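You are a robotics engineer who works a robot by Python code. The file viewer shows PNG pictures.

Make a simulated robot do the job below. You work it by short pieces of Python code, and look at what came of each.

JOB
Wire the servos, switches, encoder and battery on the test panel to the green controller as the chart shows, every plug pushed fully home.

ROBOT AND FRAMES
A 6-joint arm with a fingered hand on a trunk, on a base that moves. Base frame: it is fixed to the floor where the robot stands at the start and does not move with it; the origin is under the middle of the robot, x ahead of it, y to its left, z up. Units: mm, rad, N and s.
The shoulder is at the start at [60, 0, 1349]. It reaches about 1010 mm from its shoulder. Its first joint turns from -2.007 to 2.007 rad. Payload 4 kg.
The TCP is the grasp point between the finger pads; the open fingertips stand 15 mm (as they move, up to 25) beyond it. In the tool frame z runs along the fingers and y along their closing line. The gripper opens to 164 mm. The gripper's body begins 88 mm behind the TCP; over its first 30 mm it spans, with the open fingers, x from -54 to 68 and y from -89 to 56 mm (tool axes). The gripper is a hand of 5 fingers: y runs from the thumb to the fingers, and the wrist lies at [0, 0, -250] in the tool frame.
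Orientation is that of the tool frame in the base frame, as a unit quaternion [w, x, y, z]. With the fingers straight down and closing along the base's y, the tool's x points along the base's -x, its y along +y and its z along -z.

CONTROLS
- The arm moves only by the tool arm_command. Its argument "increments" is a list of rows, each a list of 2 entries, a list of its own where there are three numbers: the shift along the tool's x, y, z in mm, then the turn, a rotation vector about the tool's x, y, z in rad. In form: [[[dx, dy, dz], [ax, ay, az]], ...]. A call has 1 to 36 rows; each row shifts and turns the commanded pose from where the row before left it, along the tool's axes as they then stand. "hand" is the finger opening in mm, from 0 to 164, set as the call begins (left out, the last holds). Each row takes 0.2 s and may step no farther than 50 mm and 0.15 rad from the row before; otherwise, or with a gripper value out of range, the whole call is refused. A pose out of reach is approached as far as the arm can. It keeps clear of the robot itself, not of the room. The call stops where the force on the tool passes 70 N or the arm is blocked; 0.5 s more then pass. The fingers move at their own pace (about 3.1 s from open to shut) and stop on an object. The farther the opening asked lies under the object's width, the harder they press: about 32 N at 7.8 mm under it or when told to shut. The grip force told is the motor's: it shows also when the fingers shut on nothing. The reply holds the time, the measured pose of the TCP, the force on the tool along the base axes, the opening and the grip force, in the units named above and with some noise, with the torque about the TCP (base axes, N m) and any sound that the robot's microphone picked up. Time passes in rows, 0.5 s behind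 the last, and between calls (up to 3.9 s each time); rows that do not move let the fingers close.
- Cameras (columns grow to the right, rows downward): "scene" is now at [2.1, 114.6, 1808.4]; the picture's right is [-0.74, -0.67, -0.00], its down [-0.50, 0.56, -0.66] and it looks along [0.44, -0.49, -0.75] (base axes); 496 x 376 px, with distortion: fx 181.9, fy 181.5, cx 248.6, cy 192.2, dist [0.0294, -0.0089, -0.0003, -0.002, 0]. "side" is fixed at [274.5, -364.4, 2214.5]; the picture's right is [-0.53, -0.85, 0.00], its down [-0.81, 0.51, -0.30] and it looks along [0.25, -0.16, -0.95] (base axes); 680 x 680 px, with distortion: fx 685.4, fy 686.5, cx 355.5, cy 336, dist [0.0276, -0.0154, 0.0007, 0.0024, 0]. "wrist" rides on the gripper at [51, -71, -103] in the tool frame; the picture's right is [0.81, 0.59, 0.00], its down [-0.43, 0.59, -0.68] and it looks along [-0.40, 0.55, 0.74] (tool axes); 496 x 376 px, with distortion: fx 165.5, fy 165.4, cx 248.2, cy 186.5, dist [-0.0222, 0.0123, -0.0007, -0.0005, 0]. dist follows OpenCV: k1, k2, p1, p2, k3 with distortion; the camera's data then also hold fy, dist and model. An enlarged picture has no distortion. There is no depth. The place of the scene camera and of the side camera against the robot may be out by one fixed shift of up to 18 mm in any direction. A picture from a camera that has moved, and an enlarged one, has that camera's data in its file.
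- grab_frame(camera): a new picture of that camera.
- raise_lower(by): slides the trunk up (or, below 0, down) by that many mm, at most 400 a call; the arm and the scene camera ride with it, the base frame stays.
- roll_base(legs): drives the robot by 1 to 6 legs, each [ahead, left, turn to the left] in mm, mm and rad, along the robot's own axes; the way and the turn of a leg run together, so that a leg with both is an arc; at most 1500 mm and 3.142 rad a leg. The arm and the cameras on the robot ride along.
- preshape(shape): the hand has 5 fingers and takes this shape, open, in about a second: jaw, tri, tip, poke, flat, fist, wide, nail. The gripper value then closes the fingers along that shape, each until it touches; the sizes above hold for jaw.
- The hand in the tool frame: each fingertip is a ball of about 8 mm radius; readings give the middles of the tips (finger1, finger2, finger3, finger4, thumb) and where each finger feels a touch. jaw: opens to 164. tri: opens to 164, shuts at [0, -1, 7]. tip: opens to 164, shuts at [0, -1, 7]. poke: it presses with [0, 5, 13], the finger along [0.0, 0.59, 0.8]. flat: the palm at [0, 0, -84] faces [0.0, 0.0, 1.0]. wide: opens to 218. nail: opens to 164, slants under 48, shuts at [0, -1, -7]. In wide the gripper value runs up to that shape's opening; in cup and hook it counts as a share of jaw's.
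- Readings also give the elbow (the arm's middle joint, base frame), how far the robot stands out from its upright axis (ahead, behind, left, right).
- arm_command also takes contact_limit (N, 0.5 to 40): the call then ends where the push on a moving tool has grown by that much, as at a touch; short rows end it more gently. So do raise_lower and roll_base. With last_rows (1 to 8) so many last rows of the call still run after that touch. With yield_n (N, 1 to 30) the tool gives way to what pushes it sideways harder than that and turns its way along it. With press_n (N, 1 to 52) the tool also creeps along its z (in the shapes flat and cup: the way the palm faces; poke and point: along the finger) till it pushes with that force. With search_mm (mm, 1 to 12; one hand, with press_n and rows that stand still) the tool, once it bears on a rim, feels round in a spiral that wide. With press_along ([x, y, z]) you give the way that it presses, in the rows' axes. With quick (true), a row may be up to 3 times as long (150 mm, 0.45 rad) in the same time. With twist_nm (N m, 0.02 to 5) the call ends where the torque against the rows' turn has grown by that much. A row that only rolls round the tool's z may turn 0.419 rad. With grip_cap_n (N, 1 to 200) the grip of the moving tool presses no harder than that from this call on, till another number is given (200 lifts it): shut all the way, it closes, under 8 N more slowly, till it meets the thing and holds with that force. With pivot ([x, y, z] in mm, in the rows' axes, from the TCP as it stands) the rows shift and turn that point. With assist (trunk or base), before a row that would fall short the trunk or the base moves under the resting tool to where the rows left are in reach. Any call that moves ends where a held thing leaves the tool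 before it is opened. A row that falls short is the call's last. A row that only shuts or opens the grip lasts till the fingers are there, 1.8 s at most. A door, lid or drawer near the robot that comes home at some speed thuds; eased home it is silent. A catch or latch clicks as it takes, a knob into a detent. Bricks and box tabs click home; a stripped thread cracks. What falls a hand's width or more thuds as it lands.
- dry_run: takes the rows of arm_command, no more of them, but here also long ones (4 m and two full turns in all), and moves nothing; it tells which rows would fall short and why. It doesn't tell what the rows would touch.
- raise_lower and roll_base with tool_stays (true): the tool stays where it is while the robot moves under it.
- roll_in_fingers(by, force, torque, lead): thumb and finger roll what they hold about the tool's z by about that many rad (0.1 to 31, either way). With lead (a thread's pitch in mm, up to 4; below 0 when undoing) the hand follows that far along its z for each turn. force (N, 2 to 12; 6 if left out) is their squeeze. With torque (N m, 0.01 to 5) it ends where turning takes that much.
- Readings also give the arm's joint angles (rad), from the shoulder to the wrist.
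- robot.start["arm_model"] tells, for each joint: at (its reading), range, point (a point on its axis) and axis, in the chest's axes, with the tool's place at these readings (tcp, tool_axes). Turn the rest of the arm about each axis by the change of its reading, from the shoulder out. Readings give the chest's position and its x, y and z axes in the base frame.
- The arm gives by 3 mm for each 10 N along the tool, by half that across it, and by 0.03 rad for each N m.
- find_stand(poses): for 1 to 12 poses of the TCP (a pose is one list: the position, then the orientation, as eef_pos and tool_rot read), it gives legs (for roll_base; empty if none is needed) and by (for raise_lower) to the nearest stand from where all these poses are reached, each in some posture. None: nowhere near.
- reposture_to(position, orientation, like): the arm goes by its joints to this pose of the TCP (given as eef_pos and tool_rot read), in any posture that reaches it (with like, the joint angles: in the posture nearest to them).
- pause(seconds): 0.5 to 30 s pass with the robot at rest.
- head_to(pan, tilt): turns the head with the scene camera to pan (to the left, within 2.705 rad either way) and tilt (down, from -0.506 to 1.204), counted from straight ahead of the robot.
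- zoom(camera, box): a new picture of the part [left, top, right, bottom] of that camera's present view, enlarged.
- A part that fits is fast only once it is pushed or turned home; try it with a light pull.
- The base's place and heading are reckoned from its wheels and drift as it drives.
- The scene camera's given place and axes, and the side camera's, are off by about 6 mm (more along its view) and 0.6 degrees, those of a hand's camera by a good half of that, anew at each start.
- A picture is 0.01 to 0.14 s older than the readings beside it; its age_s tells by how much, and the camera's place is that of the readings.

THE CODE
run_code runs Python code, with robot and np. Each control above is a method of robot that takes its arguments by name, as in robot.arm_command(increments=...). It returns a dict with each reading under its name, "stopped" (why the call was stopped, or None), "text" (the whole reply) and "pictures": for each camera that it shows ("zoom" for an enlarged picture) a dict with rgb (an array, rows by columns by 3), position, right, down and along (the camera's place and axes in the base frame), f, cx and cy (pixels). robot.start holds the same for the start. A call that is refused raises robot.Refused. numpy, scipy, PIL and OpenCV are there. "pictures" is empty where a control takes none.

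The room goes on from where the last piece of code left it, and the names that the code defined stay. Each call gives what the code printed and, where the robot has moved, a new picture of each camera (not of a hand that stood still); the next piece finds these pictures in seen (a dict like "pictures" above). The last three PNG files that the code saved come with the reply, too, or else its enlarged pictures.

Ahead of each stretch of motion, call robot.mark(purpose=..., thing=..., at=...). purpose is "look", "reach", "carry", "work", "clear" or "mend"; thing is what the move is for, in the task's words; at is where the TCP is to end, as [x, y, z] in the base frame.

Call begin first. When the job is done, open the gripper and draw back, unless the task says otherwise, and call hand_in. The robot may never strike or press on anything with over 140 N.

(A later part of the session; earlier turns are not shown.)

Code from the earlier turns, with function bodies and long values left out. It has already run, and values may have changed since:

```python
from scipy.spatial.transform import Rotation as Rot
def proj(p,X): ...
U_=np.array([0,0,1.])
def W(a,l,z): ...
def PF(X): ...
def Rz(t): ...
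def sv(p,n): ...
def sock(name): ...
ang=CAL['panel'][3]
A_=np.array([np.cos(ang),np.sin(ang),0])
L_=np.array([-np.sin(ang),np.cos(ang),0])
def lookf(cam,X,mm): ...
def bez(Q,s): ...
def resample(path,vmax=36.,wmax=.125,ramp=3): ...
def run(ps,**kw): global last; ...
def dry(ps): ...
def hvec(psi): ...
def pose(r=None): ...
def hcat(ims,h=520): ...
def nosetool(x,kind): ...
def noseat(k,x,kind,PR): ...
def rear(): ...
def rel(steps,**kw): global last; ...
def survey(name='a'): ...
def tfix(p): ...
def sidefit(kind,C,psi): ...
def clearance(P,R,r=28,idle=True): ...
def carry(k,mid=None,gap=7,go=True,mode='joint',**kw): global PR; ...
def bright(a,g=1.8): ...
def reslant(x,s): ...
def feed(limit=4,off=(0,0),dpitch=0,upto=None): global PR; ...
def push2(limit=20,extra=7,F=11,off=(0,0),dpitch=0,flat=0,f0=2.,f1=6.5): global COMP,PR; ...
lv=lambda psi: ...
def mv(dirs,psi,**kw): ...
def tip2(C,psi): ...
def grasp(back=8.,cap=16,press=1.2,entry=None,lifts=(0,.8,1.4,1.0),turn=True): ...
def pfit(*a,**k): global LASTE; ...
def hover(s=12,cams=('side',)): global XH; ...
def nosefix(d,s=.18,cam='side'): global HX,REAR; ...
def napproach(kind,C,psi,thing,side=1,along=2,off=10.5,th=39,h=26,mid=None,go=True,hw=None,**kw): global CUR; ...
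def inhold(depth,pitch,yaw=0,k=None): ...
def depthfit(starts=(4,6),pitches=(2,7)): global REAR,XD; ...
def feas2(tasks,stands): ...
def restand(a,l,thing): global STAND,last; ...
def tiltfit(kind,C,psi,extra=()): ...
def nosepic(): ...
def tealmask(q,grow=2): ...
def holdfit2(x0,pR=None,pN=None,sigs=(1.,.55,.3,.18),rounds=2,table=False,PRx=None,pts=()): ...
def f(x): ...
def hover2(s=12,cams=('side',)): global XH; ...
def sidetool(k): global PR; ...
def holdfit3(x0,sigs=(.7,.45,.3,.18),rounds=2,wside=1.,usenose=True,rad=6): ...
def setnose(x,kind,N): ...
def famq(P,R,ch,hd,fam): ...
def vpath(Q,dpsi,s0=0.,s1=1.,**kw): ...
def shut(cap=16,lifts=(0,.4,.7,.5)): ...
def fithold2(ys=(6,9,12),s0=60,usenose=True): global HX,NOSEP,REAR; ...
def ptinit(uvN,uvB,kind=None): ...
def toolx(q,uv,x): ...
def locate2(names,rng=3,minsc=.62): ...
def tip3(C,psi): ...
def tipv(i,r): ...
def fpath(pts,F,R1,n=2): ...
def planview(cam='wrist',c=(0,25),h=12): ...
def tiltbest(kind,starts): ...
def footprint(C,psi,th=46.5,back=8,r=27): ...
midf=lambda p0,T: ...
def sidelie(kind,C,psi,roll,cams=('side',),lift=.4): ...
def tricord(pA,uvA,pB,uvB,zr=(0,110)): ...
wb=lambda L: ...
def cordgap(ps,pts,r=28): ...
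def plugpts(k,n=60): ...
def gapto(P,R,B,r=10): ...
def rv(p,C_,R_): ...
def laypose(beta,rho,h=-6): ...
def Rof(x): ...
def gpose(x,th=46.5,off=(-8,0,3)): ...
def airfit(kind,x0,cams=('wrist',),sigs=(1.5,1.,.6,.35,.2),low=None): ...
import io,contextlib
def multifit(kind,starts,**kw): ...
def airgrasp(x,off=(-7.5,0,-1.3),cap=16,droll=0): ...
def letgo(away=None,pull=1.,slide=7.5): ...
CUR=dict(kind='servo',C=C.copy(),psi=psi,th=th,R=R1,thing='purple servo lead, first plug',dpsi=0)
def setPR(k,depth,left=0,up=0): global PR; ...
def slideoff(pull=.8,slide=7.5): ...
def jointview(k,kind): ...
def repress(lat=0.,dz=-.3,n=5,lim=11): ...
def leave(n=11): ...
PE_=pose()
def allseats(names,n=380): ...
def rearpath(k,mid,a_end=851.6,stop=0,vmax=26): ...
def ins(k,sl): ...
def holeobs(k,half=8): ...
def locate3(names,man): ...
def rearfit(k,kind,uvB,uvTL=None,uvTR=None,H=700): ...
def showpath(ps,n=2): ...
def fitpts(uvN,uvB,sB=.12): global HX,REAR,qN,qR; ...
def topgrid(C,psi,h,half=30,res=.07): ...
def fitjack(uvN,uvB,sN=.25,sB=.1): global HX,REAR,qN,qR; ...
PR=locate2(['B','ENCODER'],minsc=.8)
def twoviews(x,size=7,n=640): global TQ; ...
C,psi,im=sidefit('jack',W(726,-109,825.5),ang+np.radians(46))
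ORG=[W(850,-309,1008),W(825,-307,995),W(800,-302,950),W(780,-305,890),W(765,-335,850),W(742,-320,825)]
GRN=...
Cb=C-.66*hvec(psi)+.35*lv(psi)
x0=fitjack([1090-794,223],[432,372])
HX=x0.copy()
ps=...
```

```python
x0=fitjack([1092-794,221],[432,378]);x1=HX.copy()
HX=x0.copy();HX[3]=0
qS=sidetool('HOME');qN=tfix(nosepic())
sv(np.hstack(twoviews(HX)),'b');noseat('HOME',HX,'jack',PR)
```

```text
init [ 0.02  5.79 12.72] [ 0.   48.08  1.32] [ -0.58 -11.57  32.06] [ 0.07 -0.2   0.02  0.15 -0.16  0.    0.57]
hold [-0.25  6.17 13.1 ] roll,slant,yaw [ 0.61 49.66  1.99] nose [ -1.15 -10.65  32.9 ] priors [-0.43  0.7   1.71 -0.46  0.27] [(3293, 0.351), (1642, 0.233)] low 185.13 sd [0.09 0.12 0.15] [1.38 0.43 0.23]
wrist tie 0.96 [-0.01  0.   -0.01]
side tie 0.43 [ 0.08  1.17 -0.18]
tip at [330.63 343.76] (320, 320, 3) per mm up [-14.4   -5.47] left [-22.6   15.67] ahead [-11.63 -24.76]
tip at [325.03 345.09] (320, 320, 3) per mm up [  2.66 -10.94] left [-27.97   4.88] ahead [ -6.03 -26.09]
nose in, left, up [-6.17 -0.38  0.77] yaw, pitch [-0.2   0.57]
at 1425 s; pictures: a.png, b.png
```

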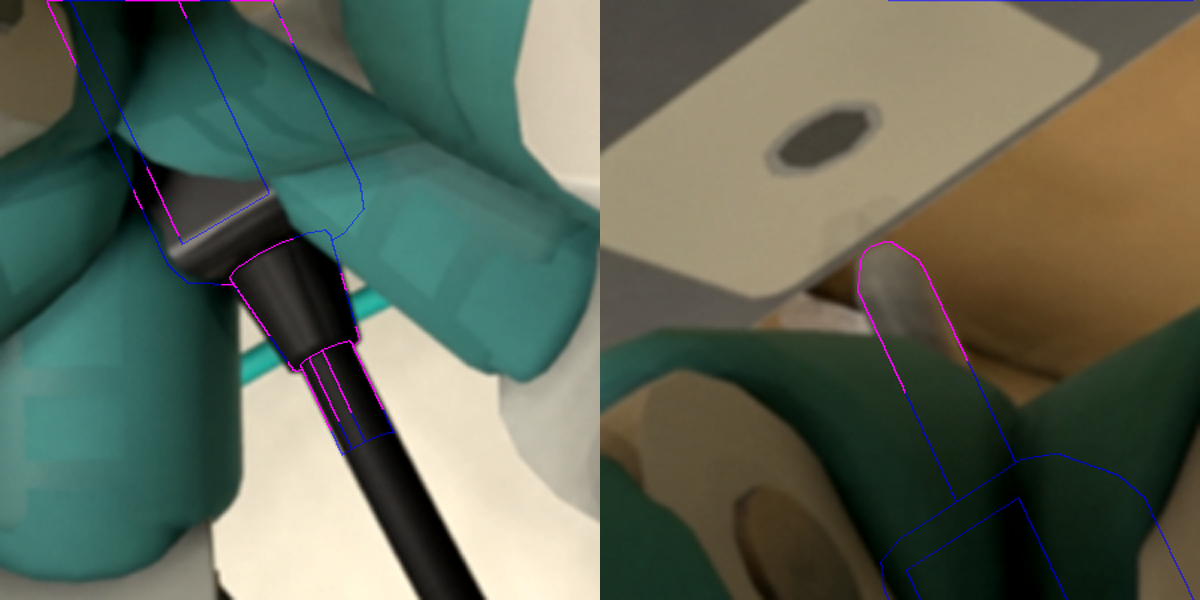

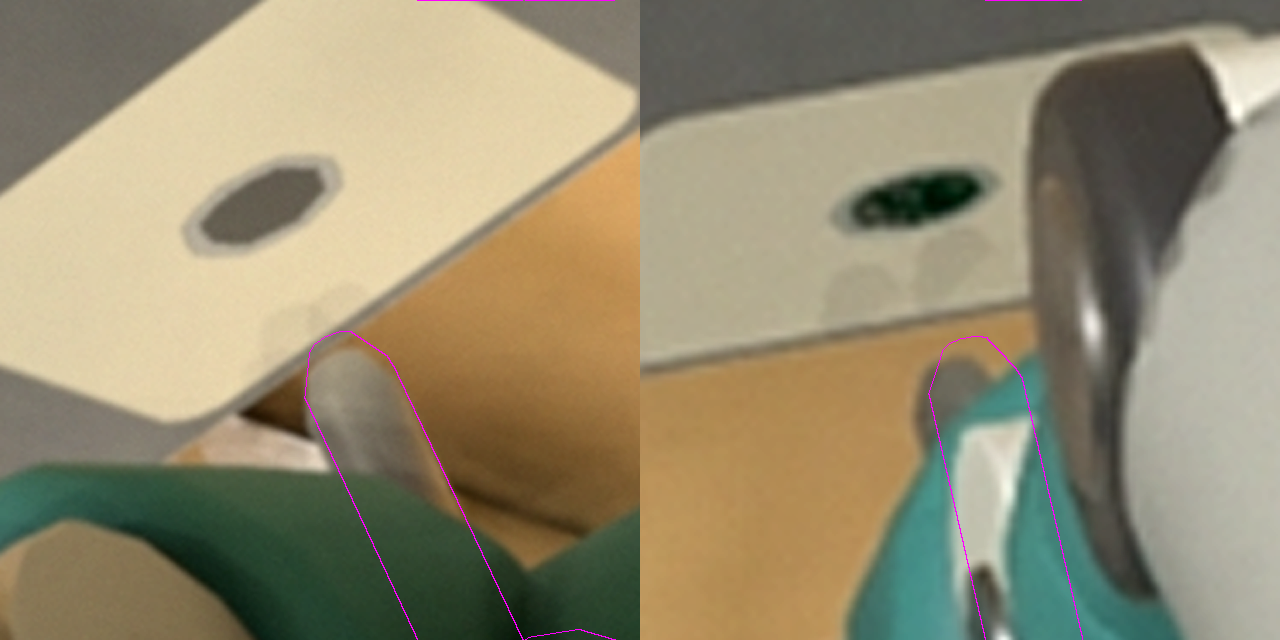

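```python
def tri2(d1,d2,hole1,hole2,n=640):
    k=CUR['k'];kind=CUR['kind'];N=nosetool(HX,kind);S=PR[1].T@(sock(k)-PR[0]);Aa=[];b=[]
    for q,d,h in zip(TQ,(d1,d2),(hole1,hole2)):
        s=n/q['rgb'].shape[0];e=np.array(h)-proj(q,S)*s;print('hole off',e)
        Aa.append(np.array([(proj(q,N+v)-proj(q,N))*s for v in np.eye(3)]).T);b.append(np.array(d)-e)
    Aa=np.vstack(Aa);b=np.concatenate(b);x=np.linalg.lstsq(Aa,b,rcond=None)[0];print('shift',x,'res',Aa@x-b,'nose',N+x);return N+x
N=tri2((2,17),(-16,17),(262,206),(274,199))
```

```text
hole off [-0.7   2.16]
hole off [-0.6   3.26]
shift [-0.48  0.72  0.52] res [-0.18 -0.37  0.02  0.43] nose [ -1.06 -10.85  32.58]
at 1425 s; pictures: none, as the robot has not moved
```

```python
HX=x1.copy();HX[3]=0;HX=setnose(HX,'jack',np.array([-1.08,-10.8,32.65]));print(HX,np.degrees(HX[3:]))
d=feed(limit=4,dpitch=np.radians(2),upto=12.5)
sv(hcat([jointview('HOME','jack'),bright(rear()['rgb'],1.3),bright(lookf('side',sock('HOME')-10*A_,18)['rgb'],1.2)],560),'a')
```

```text
[-0.18  6.02 12.85  0.    0.87  0.03] [ 0.   49.66  1.99]
nose in, left, up [-6.22  0.12 -0.2 ] yaw, pitch [ 0.47 -1.01]
t 1429.0 stop stopped in row 14: the force on the tool changed by as much as was asked; the commanded pose now lies on the row's line, as far along as the tool got tcp [ 857.14 -469.32 1021.79] F [-1.11 -0.75  0.6 ] open 14.4 ff 15.9 q [0.674, 0.489, 0.0, 1.81, 1.482, 0.489, 1.239]
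    torque: [-0.01, -0.02, 0.01]
    fingertips: [[8.0, -1.5, 2.6], [11.8, 8.1, 5.8], [-11.1, 7.9, 5.5], [-7.8, -1.5, 3.8], [0.3, -9.3, 4.0]]
    touch: [-, [8.3, 5.9, 4.7], [-6.7, 6.0, 4.7], -, -]
    stopped in row 14: the force on the tool changed by as much as was asked; the commanded pose now lies on the row's line, as far along as the tool got
no sockets seen
nose in, left, up [ 7.82 -0.23 -0.4 ] yaw, pitch [-0.05  2.05]
at 1432 s; pictures: scene, wrist, side, a.png
```

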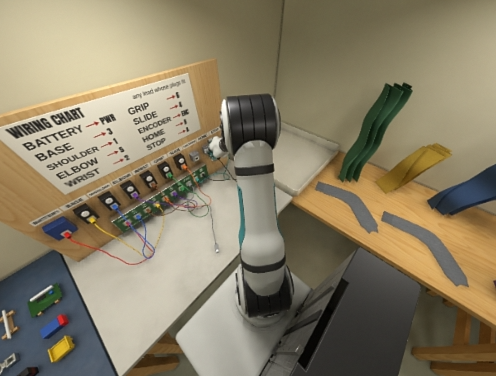

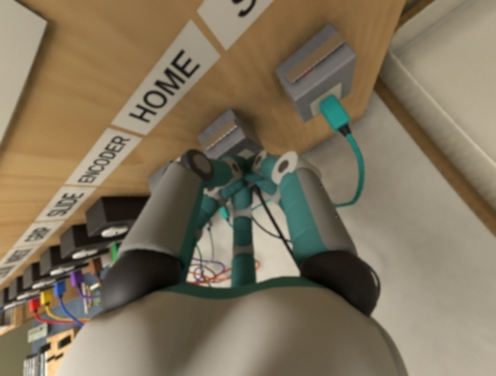

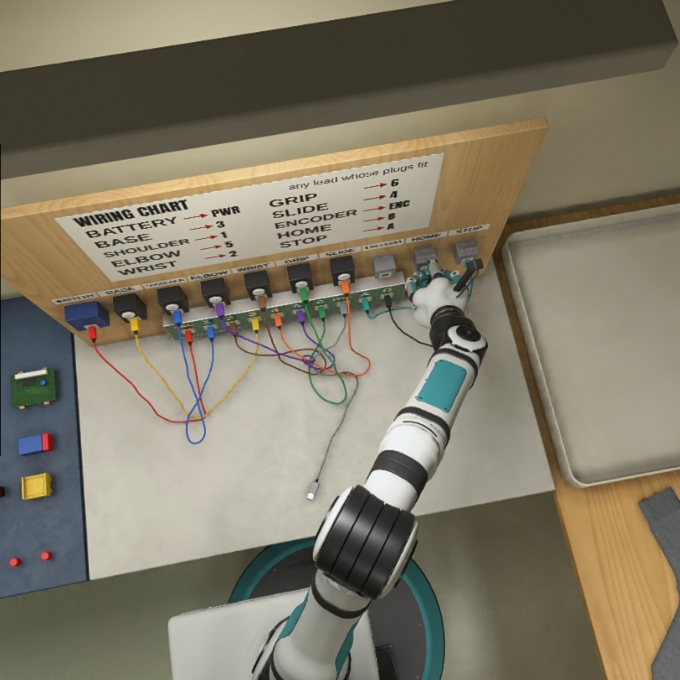

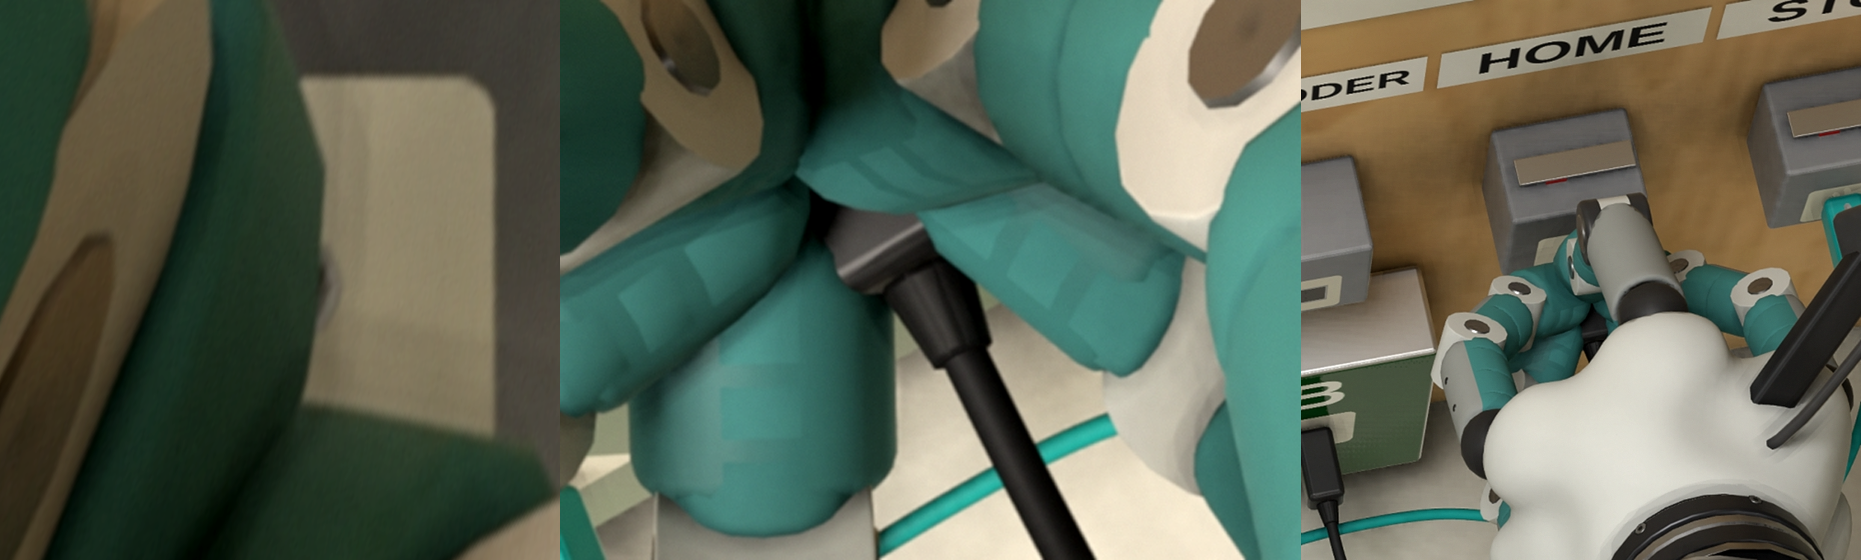

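```python
setPR('HOME',7.9)
d=push2(extra=7,dpitch=np.radians(2),flat=np.radians(8),f0=0,f1=5,off=(-.5,1.1))
sv(hcat([jointview('HOME','jack'),bright(rear()['rgb'],1.3),bright(lookf('side',sock('HOME')-10*A_,18)['rgb'],1.2)],560),'a')
```

```text
PR shift [0.08 0.23 0.4 ]
nose in, left, up [ 7.9 -0.   0. ] yaw, pitch [-0.05  2.05]
t 1436.0 stop None tcp [ 864.11 -468.84 1022.26] F [-11.5   -0.46   0.6 ] open 14.4 ff 15.8 q [0.688, 0.517, 0.0, 1.852, 1.826, 0.574, 0.909]
    torque: [0.03, 0.15, 0.0]
    fingertips: [[8.0, -1.5, 2.6], [11.8, 8.1, 5.8], [-10.7, 8.8, 4.0], [-7.8, -1.5, 3.8], [0.3, -9.3, 4.0]]
    touch: [-, [7.4, 7.2, 3.8], [-6.6, 5.7, 5.2], -, -]
    heard: snap
no sockets seen
nose in, left, up [16.1   0.09  4.62] yaw, pitch [-0.43  9.95]
at 1439 s; pictures: scene, wrist, side, a.png
```

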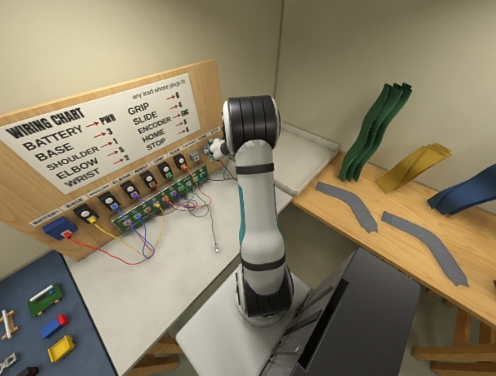

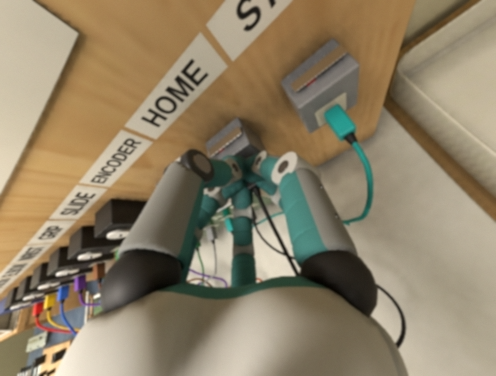

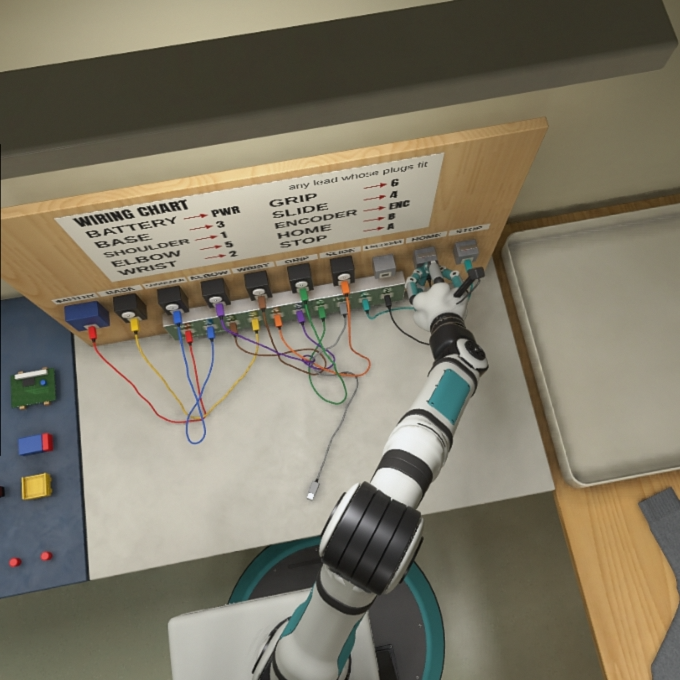

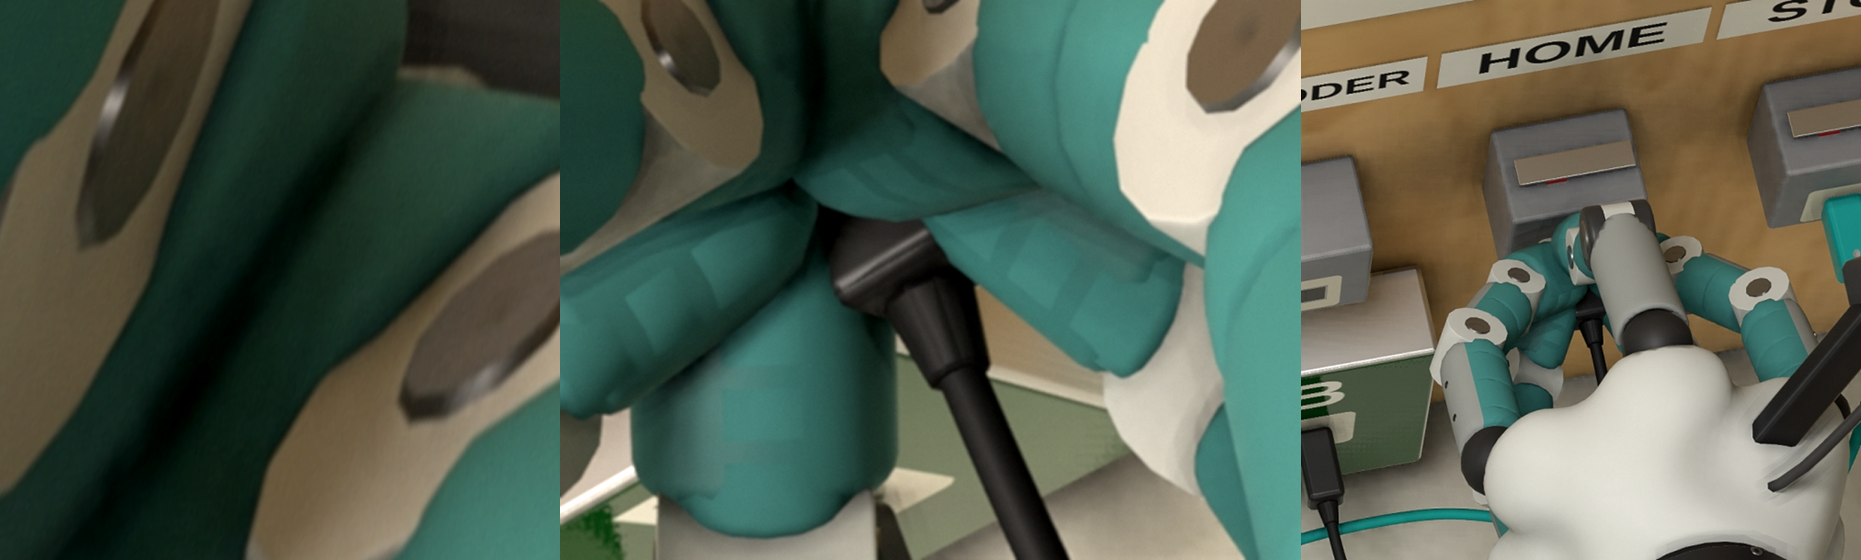

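```python
slideoff(pull=.3,slide=12.5)
sv(hcat([jointview('HOME','jack'),bright(rear()['rgb'],1.3),bright(lookf('side',sock('HOME')-10*A_,18)['rgb'],1.2)],560),'a')
```

```text
t 1442.1 stop None tcp [ 862.59 -468.8  1022.9 ] F [-1.7   1.92  0.2 ] open 13.9 ff 16.4 q [0.693, 0.513, 0.0, 1.859, 1.829, 0.581, 0.902]
    torque: [0.02, 0.04, 0.01]
    fingertips: [[8.0, -1.5, 2.6], [11.8, 8.1, 5.8], [-10.8, 7.9, 5.0], [-7.8, -1.5, 3.8], [0.3, -9.3, 4.0]]
    touch: [-, [8.3, 5.9, 5.9], [-7.4, 5.1, 5.0], -, -]
t 1443.8 stop None tcp [ 861.81 -469.39 1023.8 ] F [-1.57  1.01  2.6 ] open 12.3 ff 1.7 q [0.695, 0.511, 0.0, 1.859, 1.829, 0.581, 0.902]
    mean force: [-0.3, 1.23, 1.59]
    torque: [0.01, 0.01, 0.0]
    fingertips: [[10.5, -4.4, 5.1], [12.4, 10.3, 6.3], [-12.3, 10.0, 6.0], [-10.5, -2.6, 5.4], [0.2, -12.2, 6.2]]
    touch: [-, [7.0, 8.9, 5.8], [-6.5, 7.5, 5.9], -, -]
t 1446.3 stop None tcp [ 850.19 -470.53 1022.83] F [0.  0.  0.4] open 14.2 ff 1.6 q [0.709, 0.494, 0.0, 1.892, 1.834, 0.597, 0.883]
    torque: [-0.05, -0.01, -0.04]
    fingertips: [[13.3, -4.1, 5.9], [10.2, 11.2, 5.1], [-9.6, 12.0, 6.3], [-12.6, -3.9, 4.9], [0.0, -12.9, 6.3]]
    touch: [-, -, [-3.3, 12.0, 7.9], -, -]
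at 1449 s; pictures: scene, wrist, side, a.png
```

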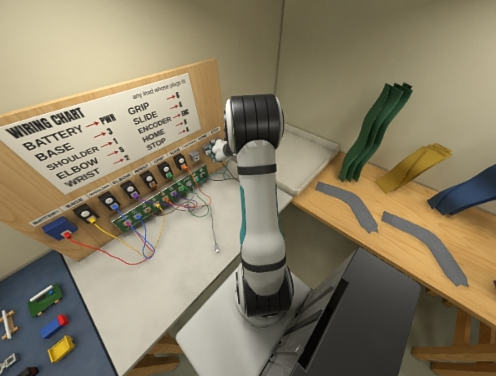

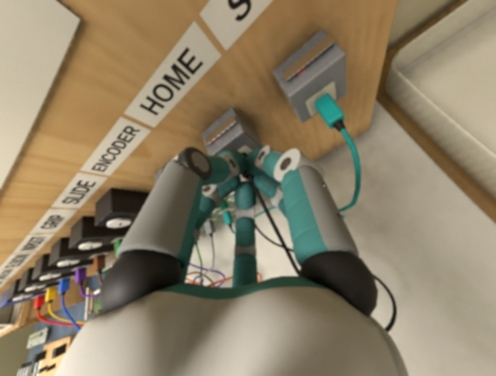

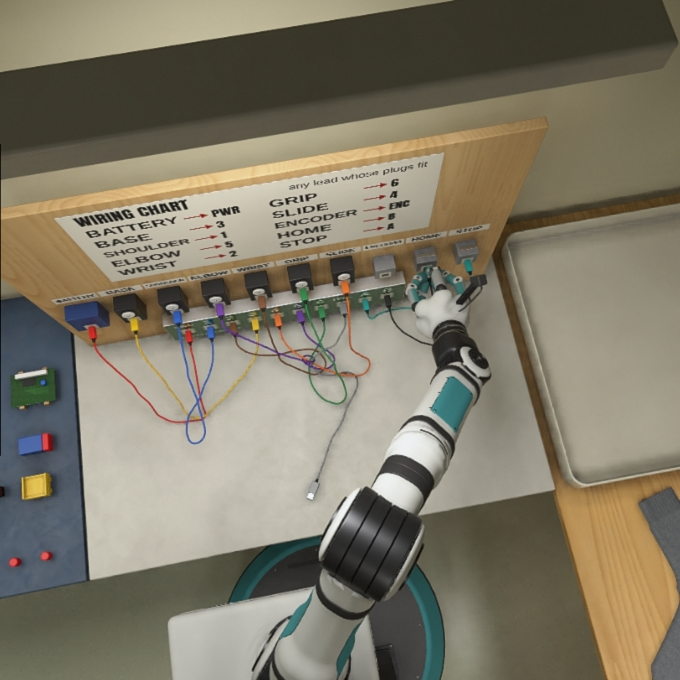

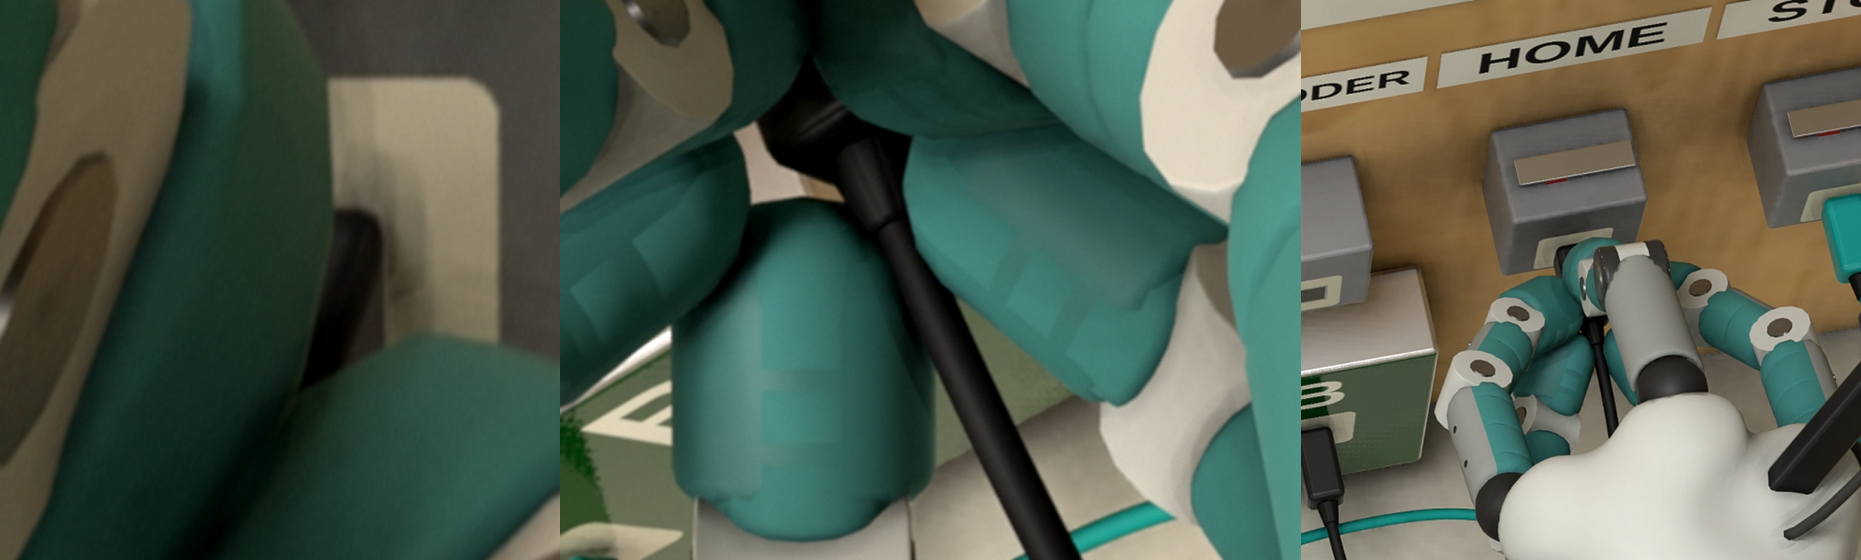

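```python
robot.mark(purpose='clear',thing=CUR['thing'],at=W(790,-470,1070).tolist())
rel([(-1,.3,0),(-1,.3,0),(-1.5,.3,0),(-3,0,0),(-5,0,0),(-8,0,3),(-14,0,12),(-15,0,18),(-10,0,14)],hand=38,grip_cap_n=16)
sv(allseats(['HOME','B','A','STOP','6']),'a')
with contextlib.redirect_stdout(io.StringIO()): FD=survey('b')
C,psi,im=sidefit('usb',W(534,-182,826),ang+np.radians(150));print(PF(C),np.degrees(psi-ang))
x,ims=sidelie('usb',C,psi,0.)
sv(hcat([im,ims[0],bright(lookf('scene',C,25)['rgb'],1.2)],500),'c')
```

```text
t 1452.7 stop None tcp [ 791.45 -468.41 1070.36] F [ 0.17  0.39 -0.1 ] open 37.4 ff 0.0 q [0.791, 0.312, 0.0, 2.025, 1.695, 0.642, 0.984]
    torque: [0.0, -0.01, 0.03]
    fingertips: [[25.4, -8.2, 7.1], [15.6, 21.9, 7.4], [-16.1, 22.2, 6.8], [-26.0, -8.2, 6.1], [0.7, -27.0, 7.2]]
HOME gap -0.14 top edge 0.01 pitch, yaw [2.1 0.6] 0.15
B gap -0.55 top edge -0.59 pitch, yaw [0.1 0.1] 0.24
A gap 0.31 top edge 0.34 pitch, yaw [1.5 0.3] 0.23
STOP gap -0.12 top edge -0.01 pitch, yaw [2.6 0.1] 0.22
6 gap -0.08 top edge 0.0 pitch, yaw [ 1.5 -0.1] 0.16
side fit [ 532.14 -180.27  826.  ] 148.7 [(8089, 0.101)]
[ 532.14 -180.27  826.  ] 148.70484769291733
plug [ 532.46 -180.38  827.23] head, nose down, roll [147.78   3.08  -4.87] [(7443, 0.097)] [0.03 0.03 0.1 ] [0.07 0.3  0.14]
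at 1453 s; pictures: scene, wrist, side, a.png, b.png, c.png
```

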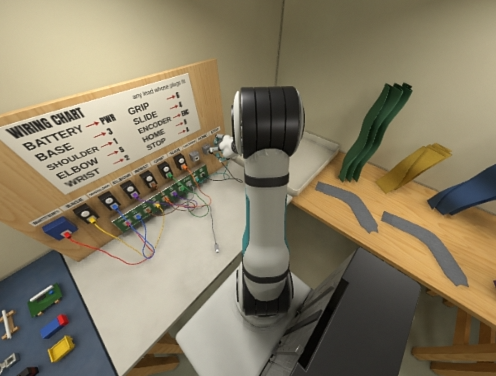

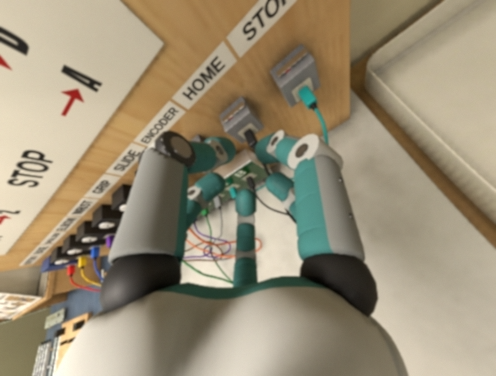

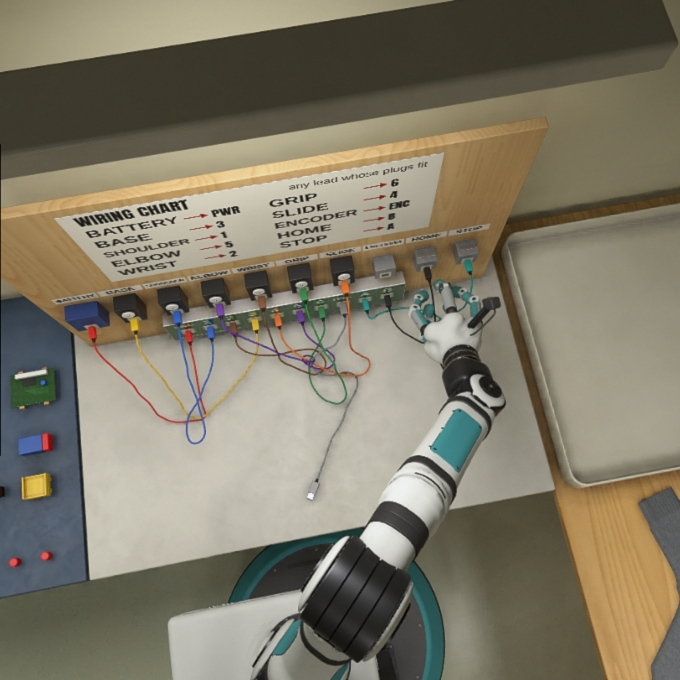

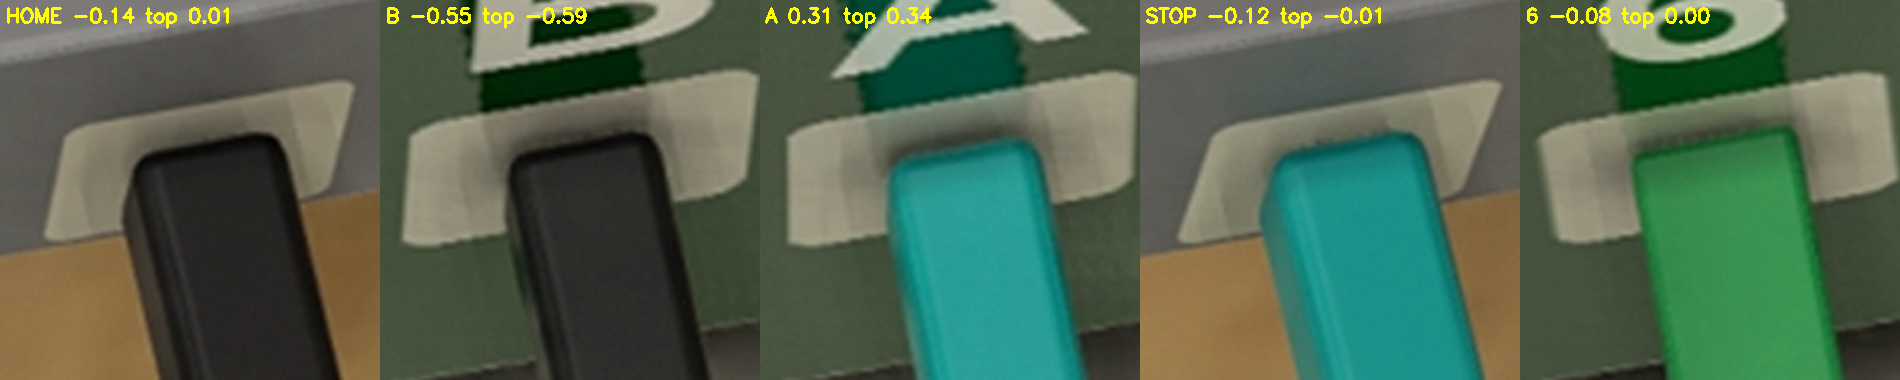

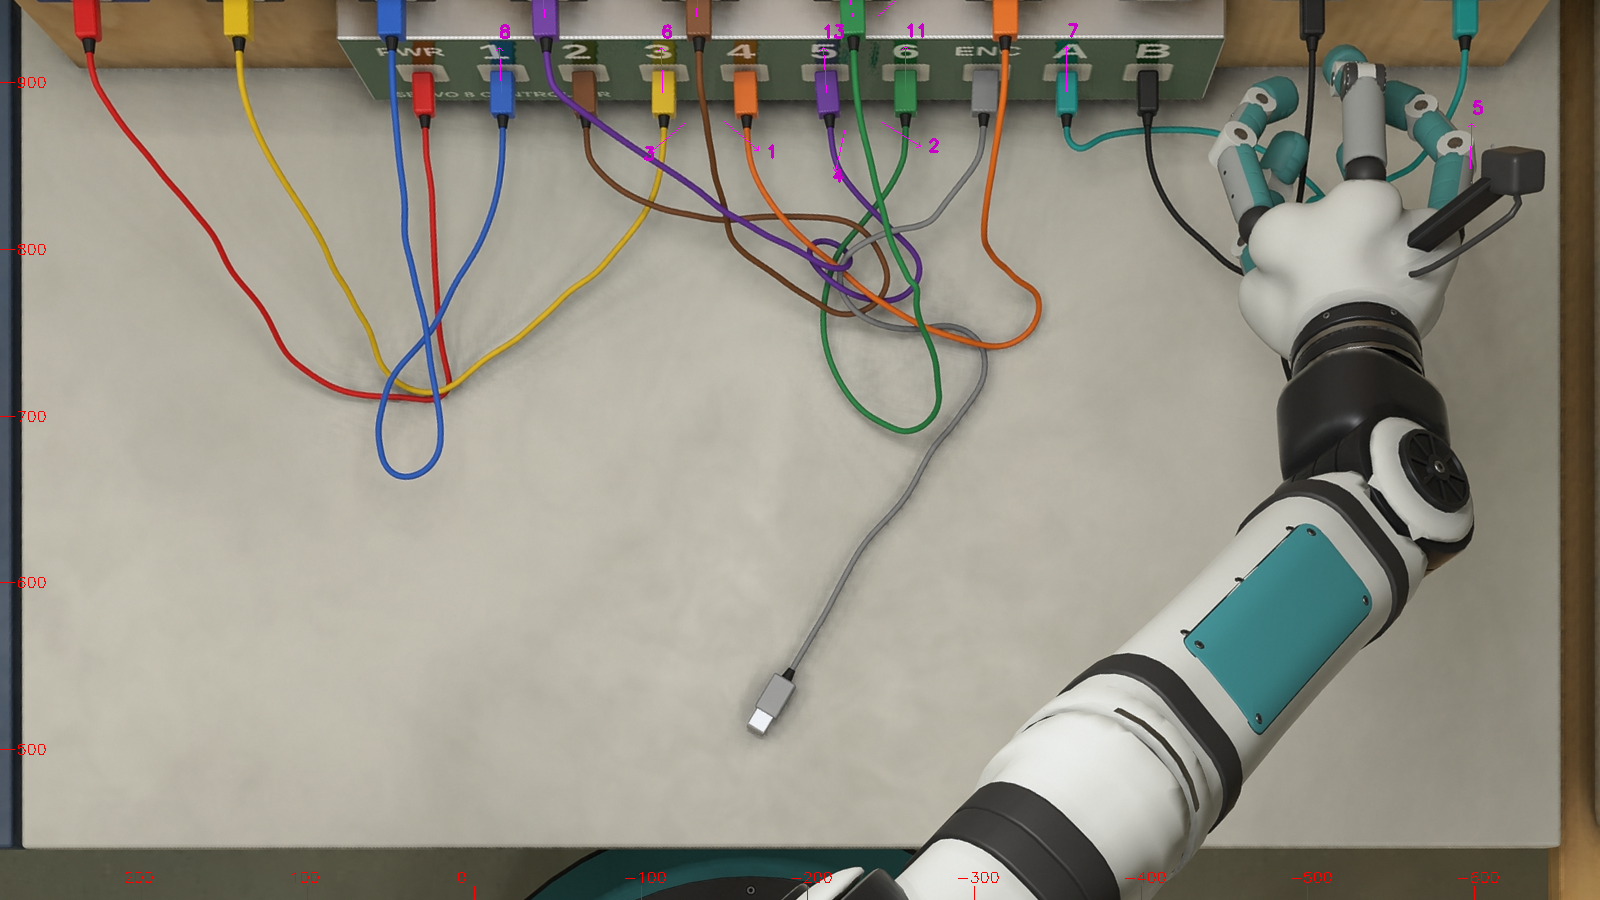

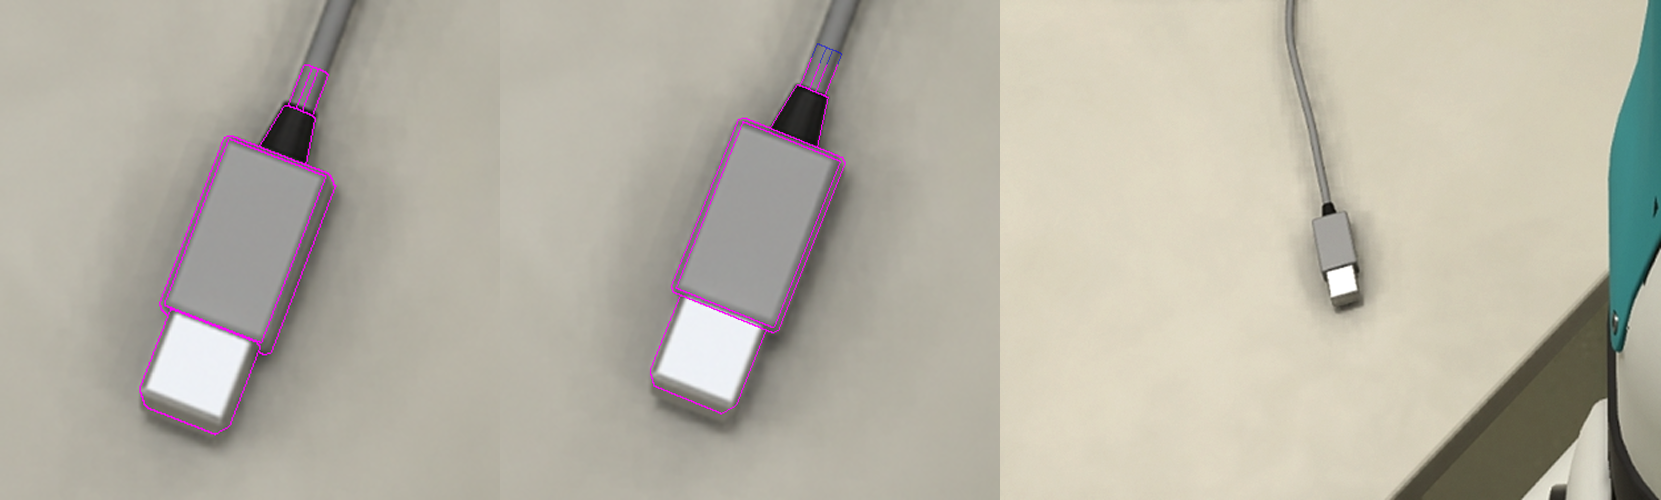

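```python
def rearpath2(k,mid,yaw=0,back=31.3,vmax=26,dz=11.5,dl=0):
    P0,R0=pose();S=PF(sock(k));R1=Rz(np.radians(yaw))@PE_[1]
    T=W(S[0]-back,S[1]+dl,S[2]+dz)
    Q=[P0]+[W(*m) for m in mid]+[T]
    w=Rot.from_matrix(R1@R0.T).as_rotvec()
    path=[(bez(Q,s),Rot.from_rotvec(w*min(1,s/.7)).as_matrix()@R0) for s in np.linspace(0,1,81)]
    ps=resample(path,vmax=vmax,ramp=4)
    for P,R in ps: print(PF(P).round(1),np.round(clearance(P,R,14,False),1))
    return ps
print(PF(sock('A')),PF(sock('B')))
BLK=[W(850,-469,1008),W(820,-469,995),W(785,-468,960),W(740,-465,905),W(690,-470,860)]
ps=rearpath2('A',[(780,-385,1075),(765,-362,990),(800,-356,915)],yaw=8);dry(ps)
print(cordgap(ps,ORG,14),cordgap(ps,BLK,14))
sv(hcat([bright(lookf('side',sock('A')-40*A_,50)['rgb'],1.2),bright(lookf('scene',sock('A')-60*A_+30*U_,90)['rgb'],1.2)],700),'a')
```

```text
[ 881.48 -350.13  895.45] [ 881.54 -396.13  895.45]
[ 790.9 -464.7 1070.5] [220.7  64. ]
[ 789.5 -455.  1070.2] [220.4  65.1]
[ 787.  -439.4 1067.5] [217.6  67.2]
[ 783.7 -419.4 1058.7] [208.8  70.2]
[ 781.2 -400.7 1042.9] [193.   73.7]
[ 780.8 -386.3 1022.9] [173.   73.5]
[ 782.9 -375.5 1000.9] [151.   65.5]
[ 788.  -367.4  978.2] [128.2  60.2]
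[ 796.3 -361.4  955.8] [105.8  54.5]
[ 808.6 -356.9  934.9] [84.9 37.8]
[ 823.8 -353.7  919.1] [69.1 18.1]
[ 837.3 -351.7  910.8] [60.8  4.1]
[ 846.6 -350.6  907.7] [57.7 -5.1]
[ 850.2 -350.1  906.9] [57. -7.]
every row is in reach
[145. 137. 125. 107.  86.  66.  49.  34.  19.   8.   1.  -8.  -2.  -5.] [59. 59. 61. 64. 65. 64. 61. 56. 48. 44. 48. 50. 51. 49.]
at 1453 s; pictures: scene, wrist, side, a.png
```

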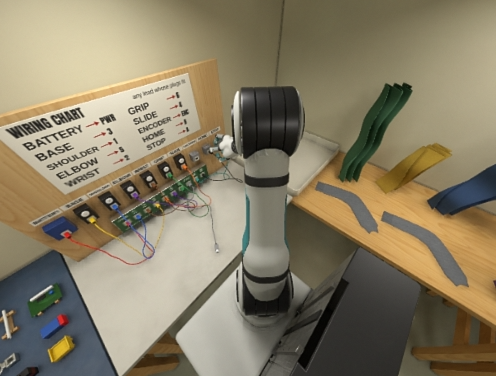

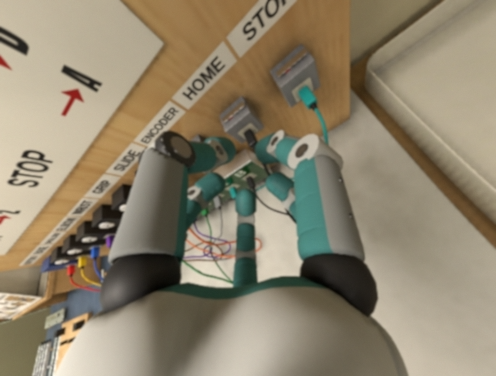

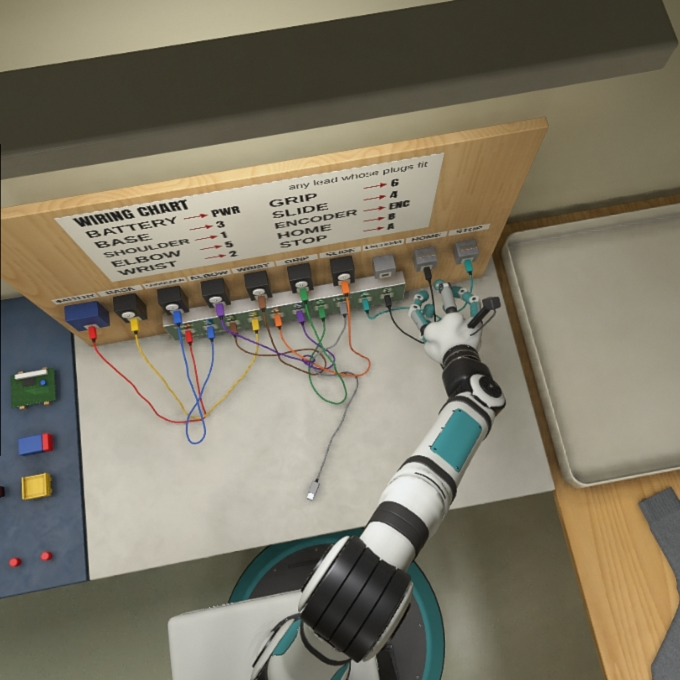

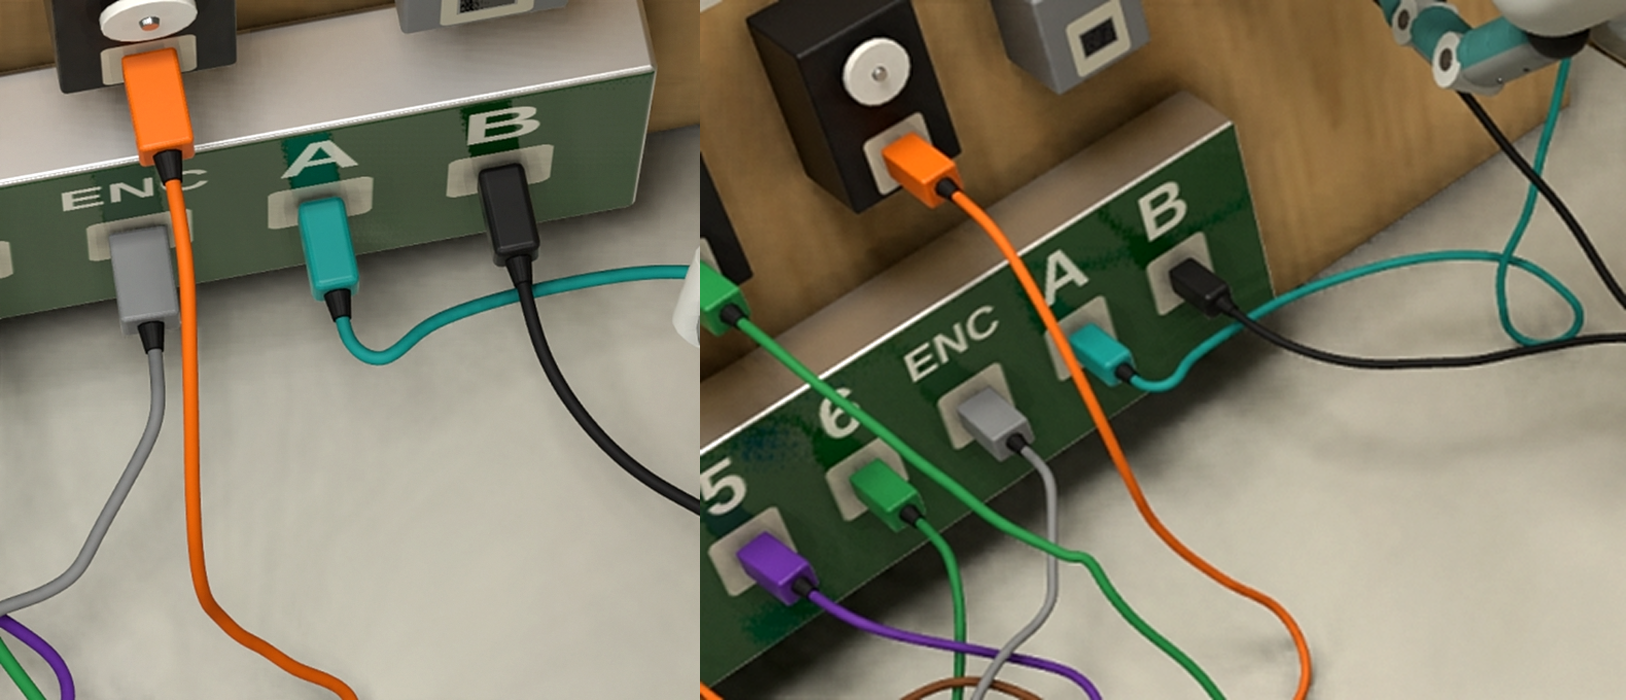

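```python
CUR['k']='A';CUR['thing']='teal lead'
with contextlib.redirect_stdout(io.StringIO()): ps=rearpath2('A',[(780,-390,1075),(765,-372,990),(800,-362,915)],yaw=9)
robot.mark(purpose='reach',thing='teal lead plug in A',at=ps[-1][0].tolist())
run(ps,hand=28)
S=sock('A')
sv(hcat([jointview('A','jack'),bright(lookf('wrist',S-18*A_,32)['rgb'],1.2),bright(lookf('side',S-18*A_,30)['rgb'],1.2)],560),'a')
```

```text
t 1456.0 stop None tcp [ 849.98 -350.92  906.4 ] F [-3.7  -0.67 -0.8 ] open 28.8 ff 0.0 q [0.567, 0.66, 0.0, 2.033, 2.178, 0.74, 0.426]
    torque: [0.0, 0.07, -0.04]
    fingertips: [[20.3, -6.9, 7.4], [13.3, 19.3, 7.0], [-12.8, 17.3, 6.8], [-21.5, -7.6, 7.3], [0.3, -21.8, 6.1]]
at 1456 s; pictures: scene, wrist, side, a.png
```

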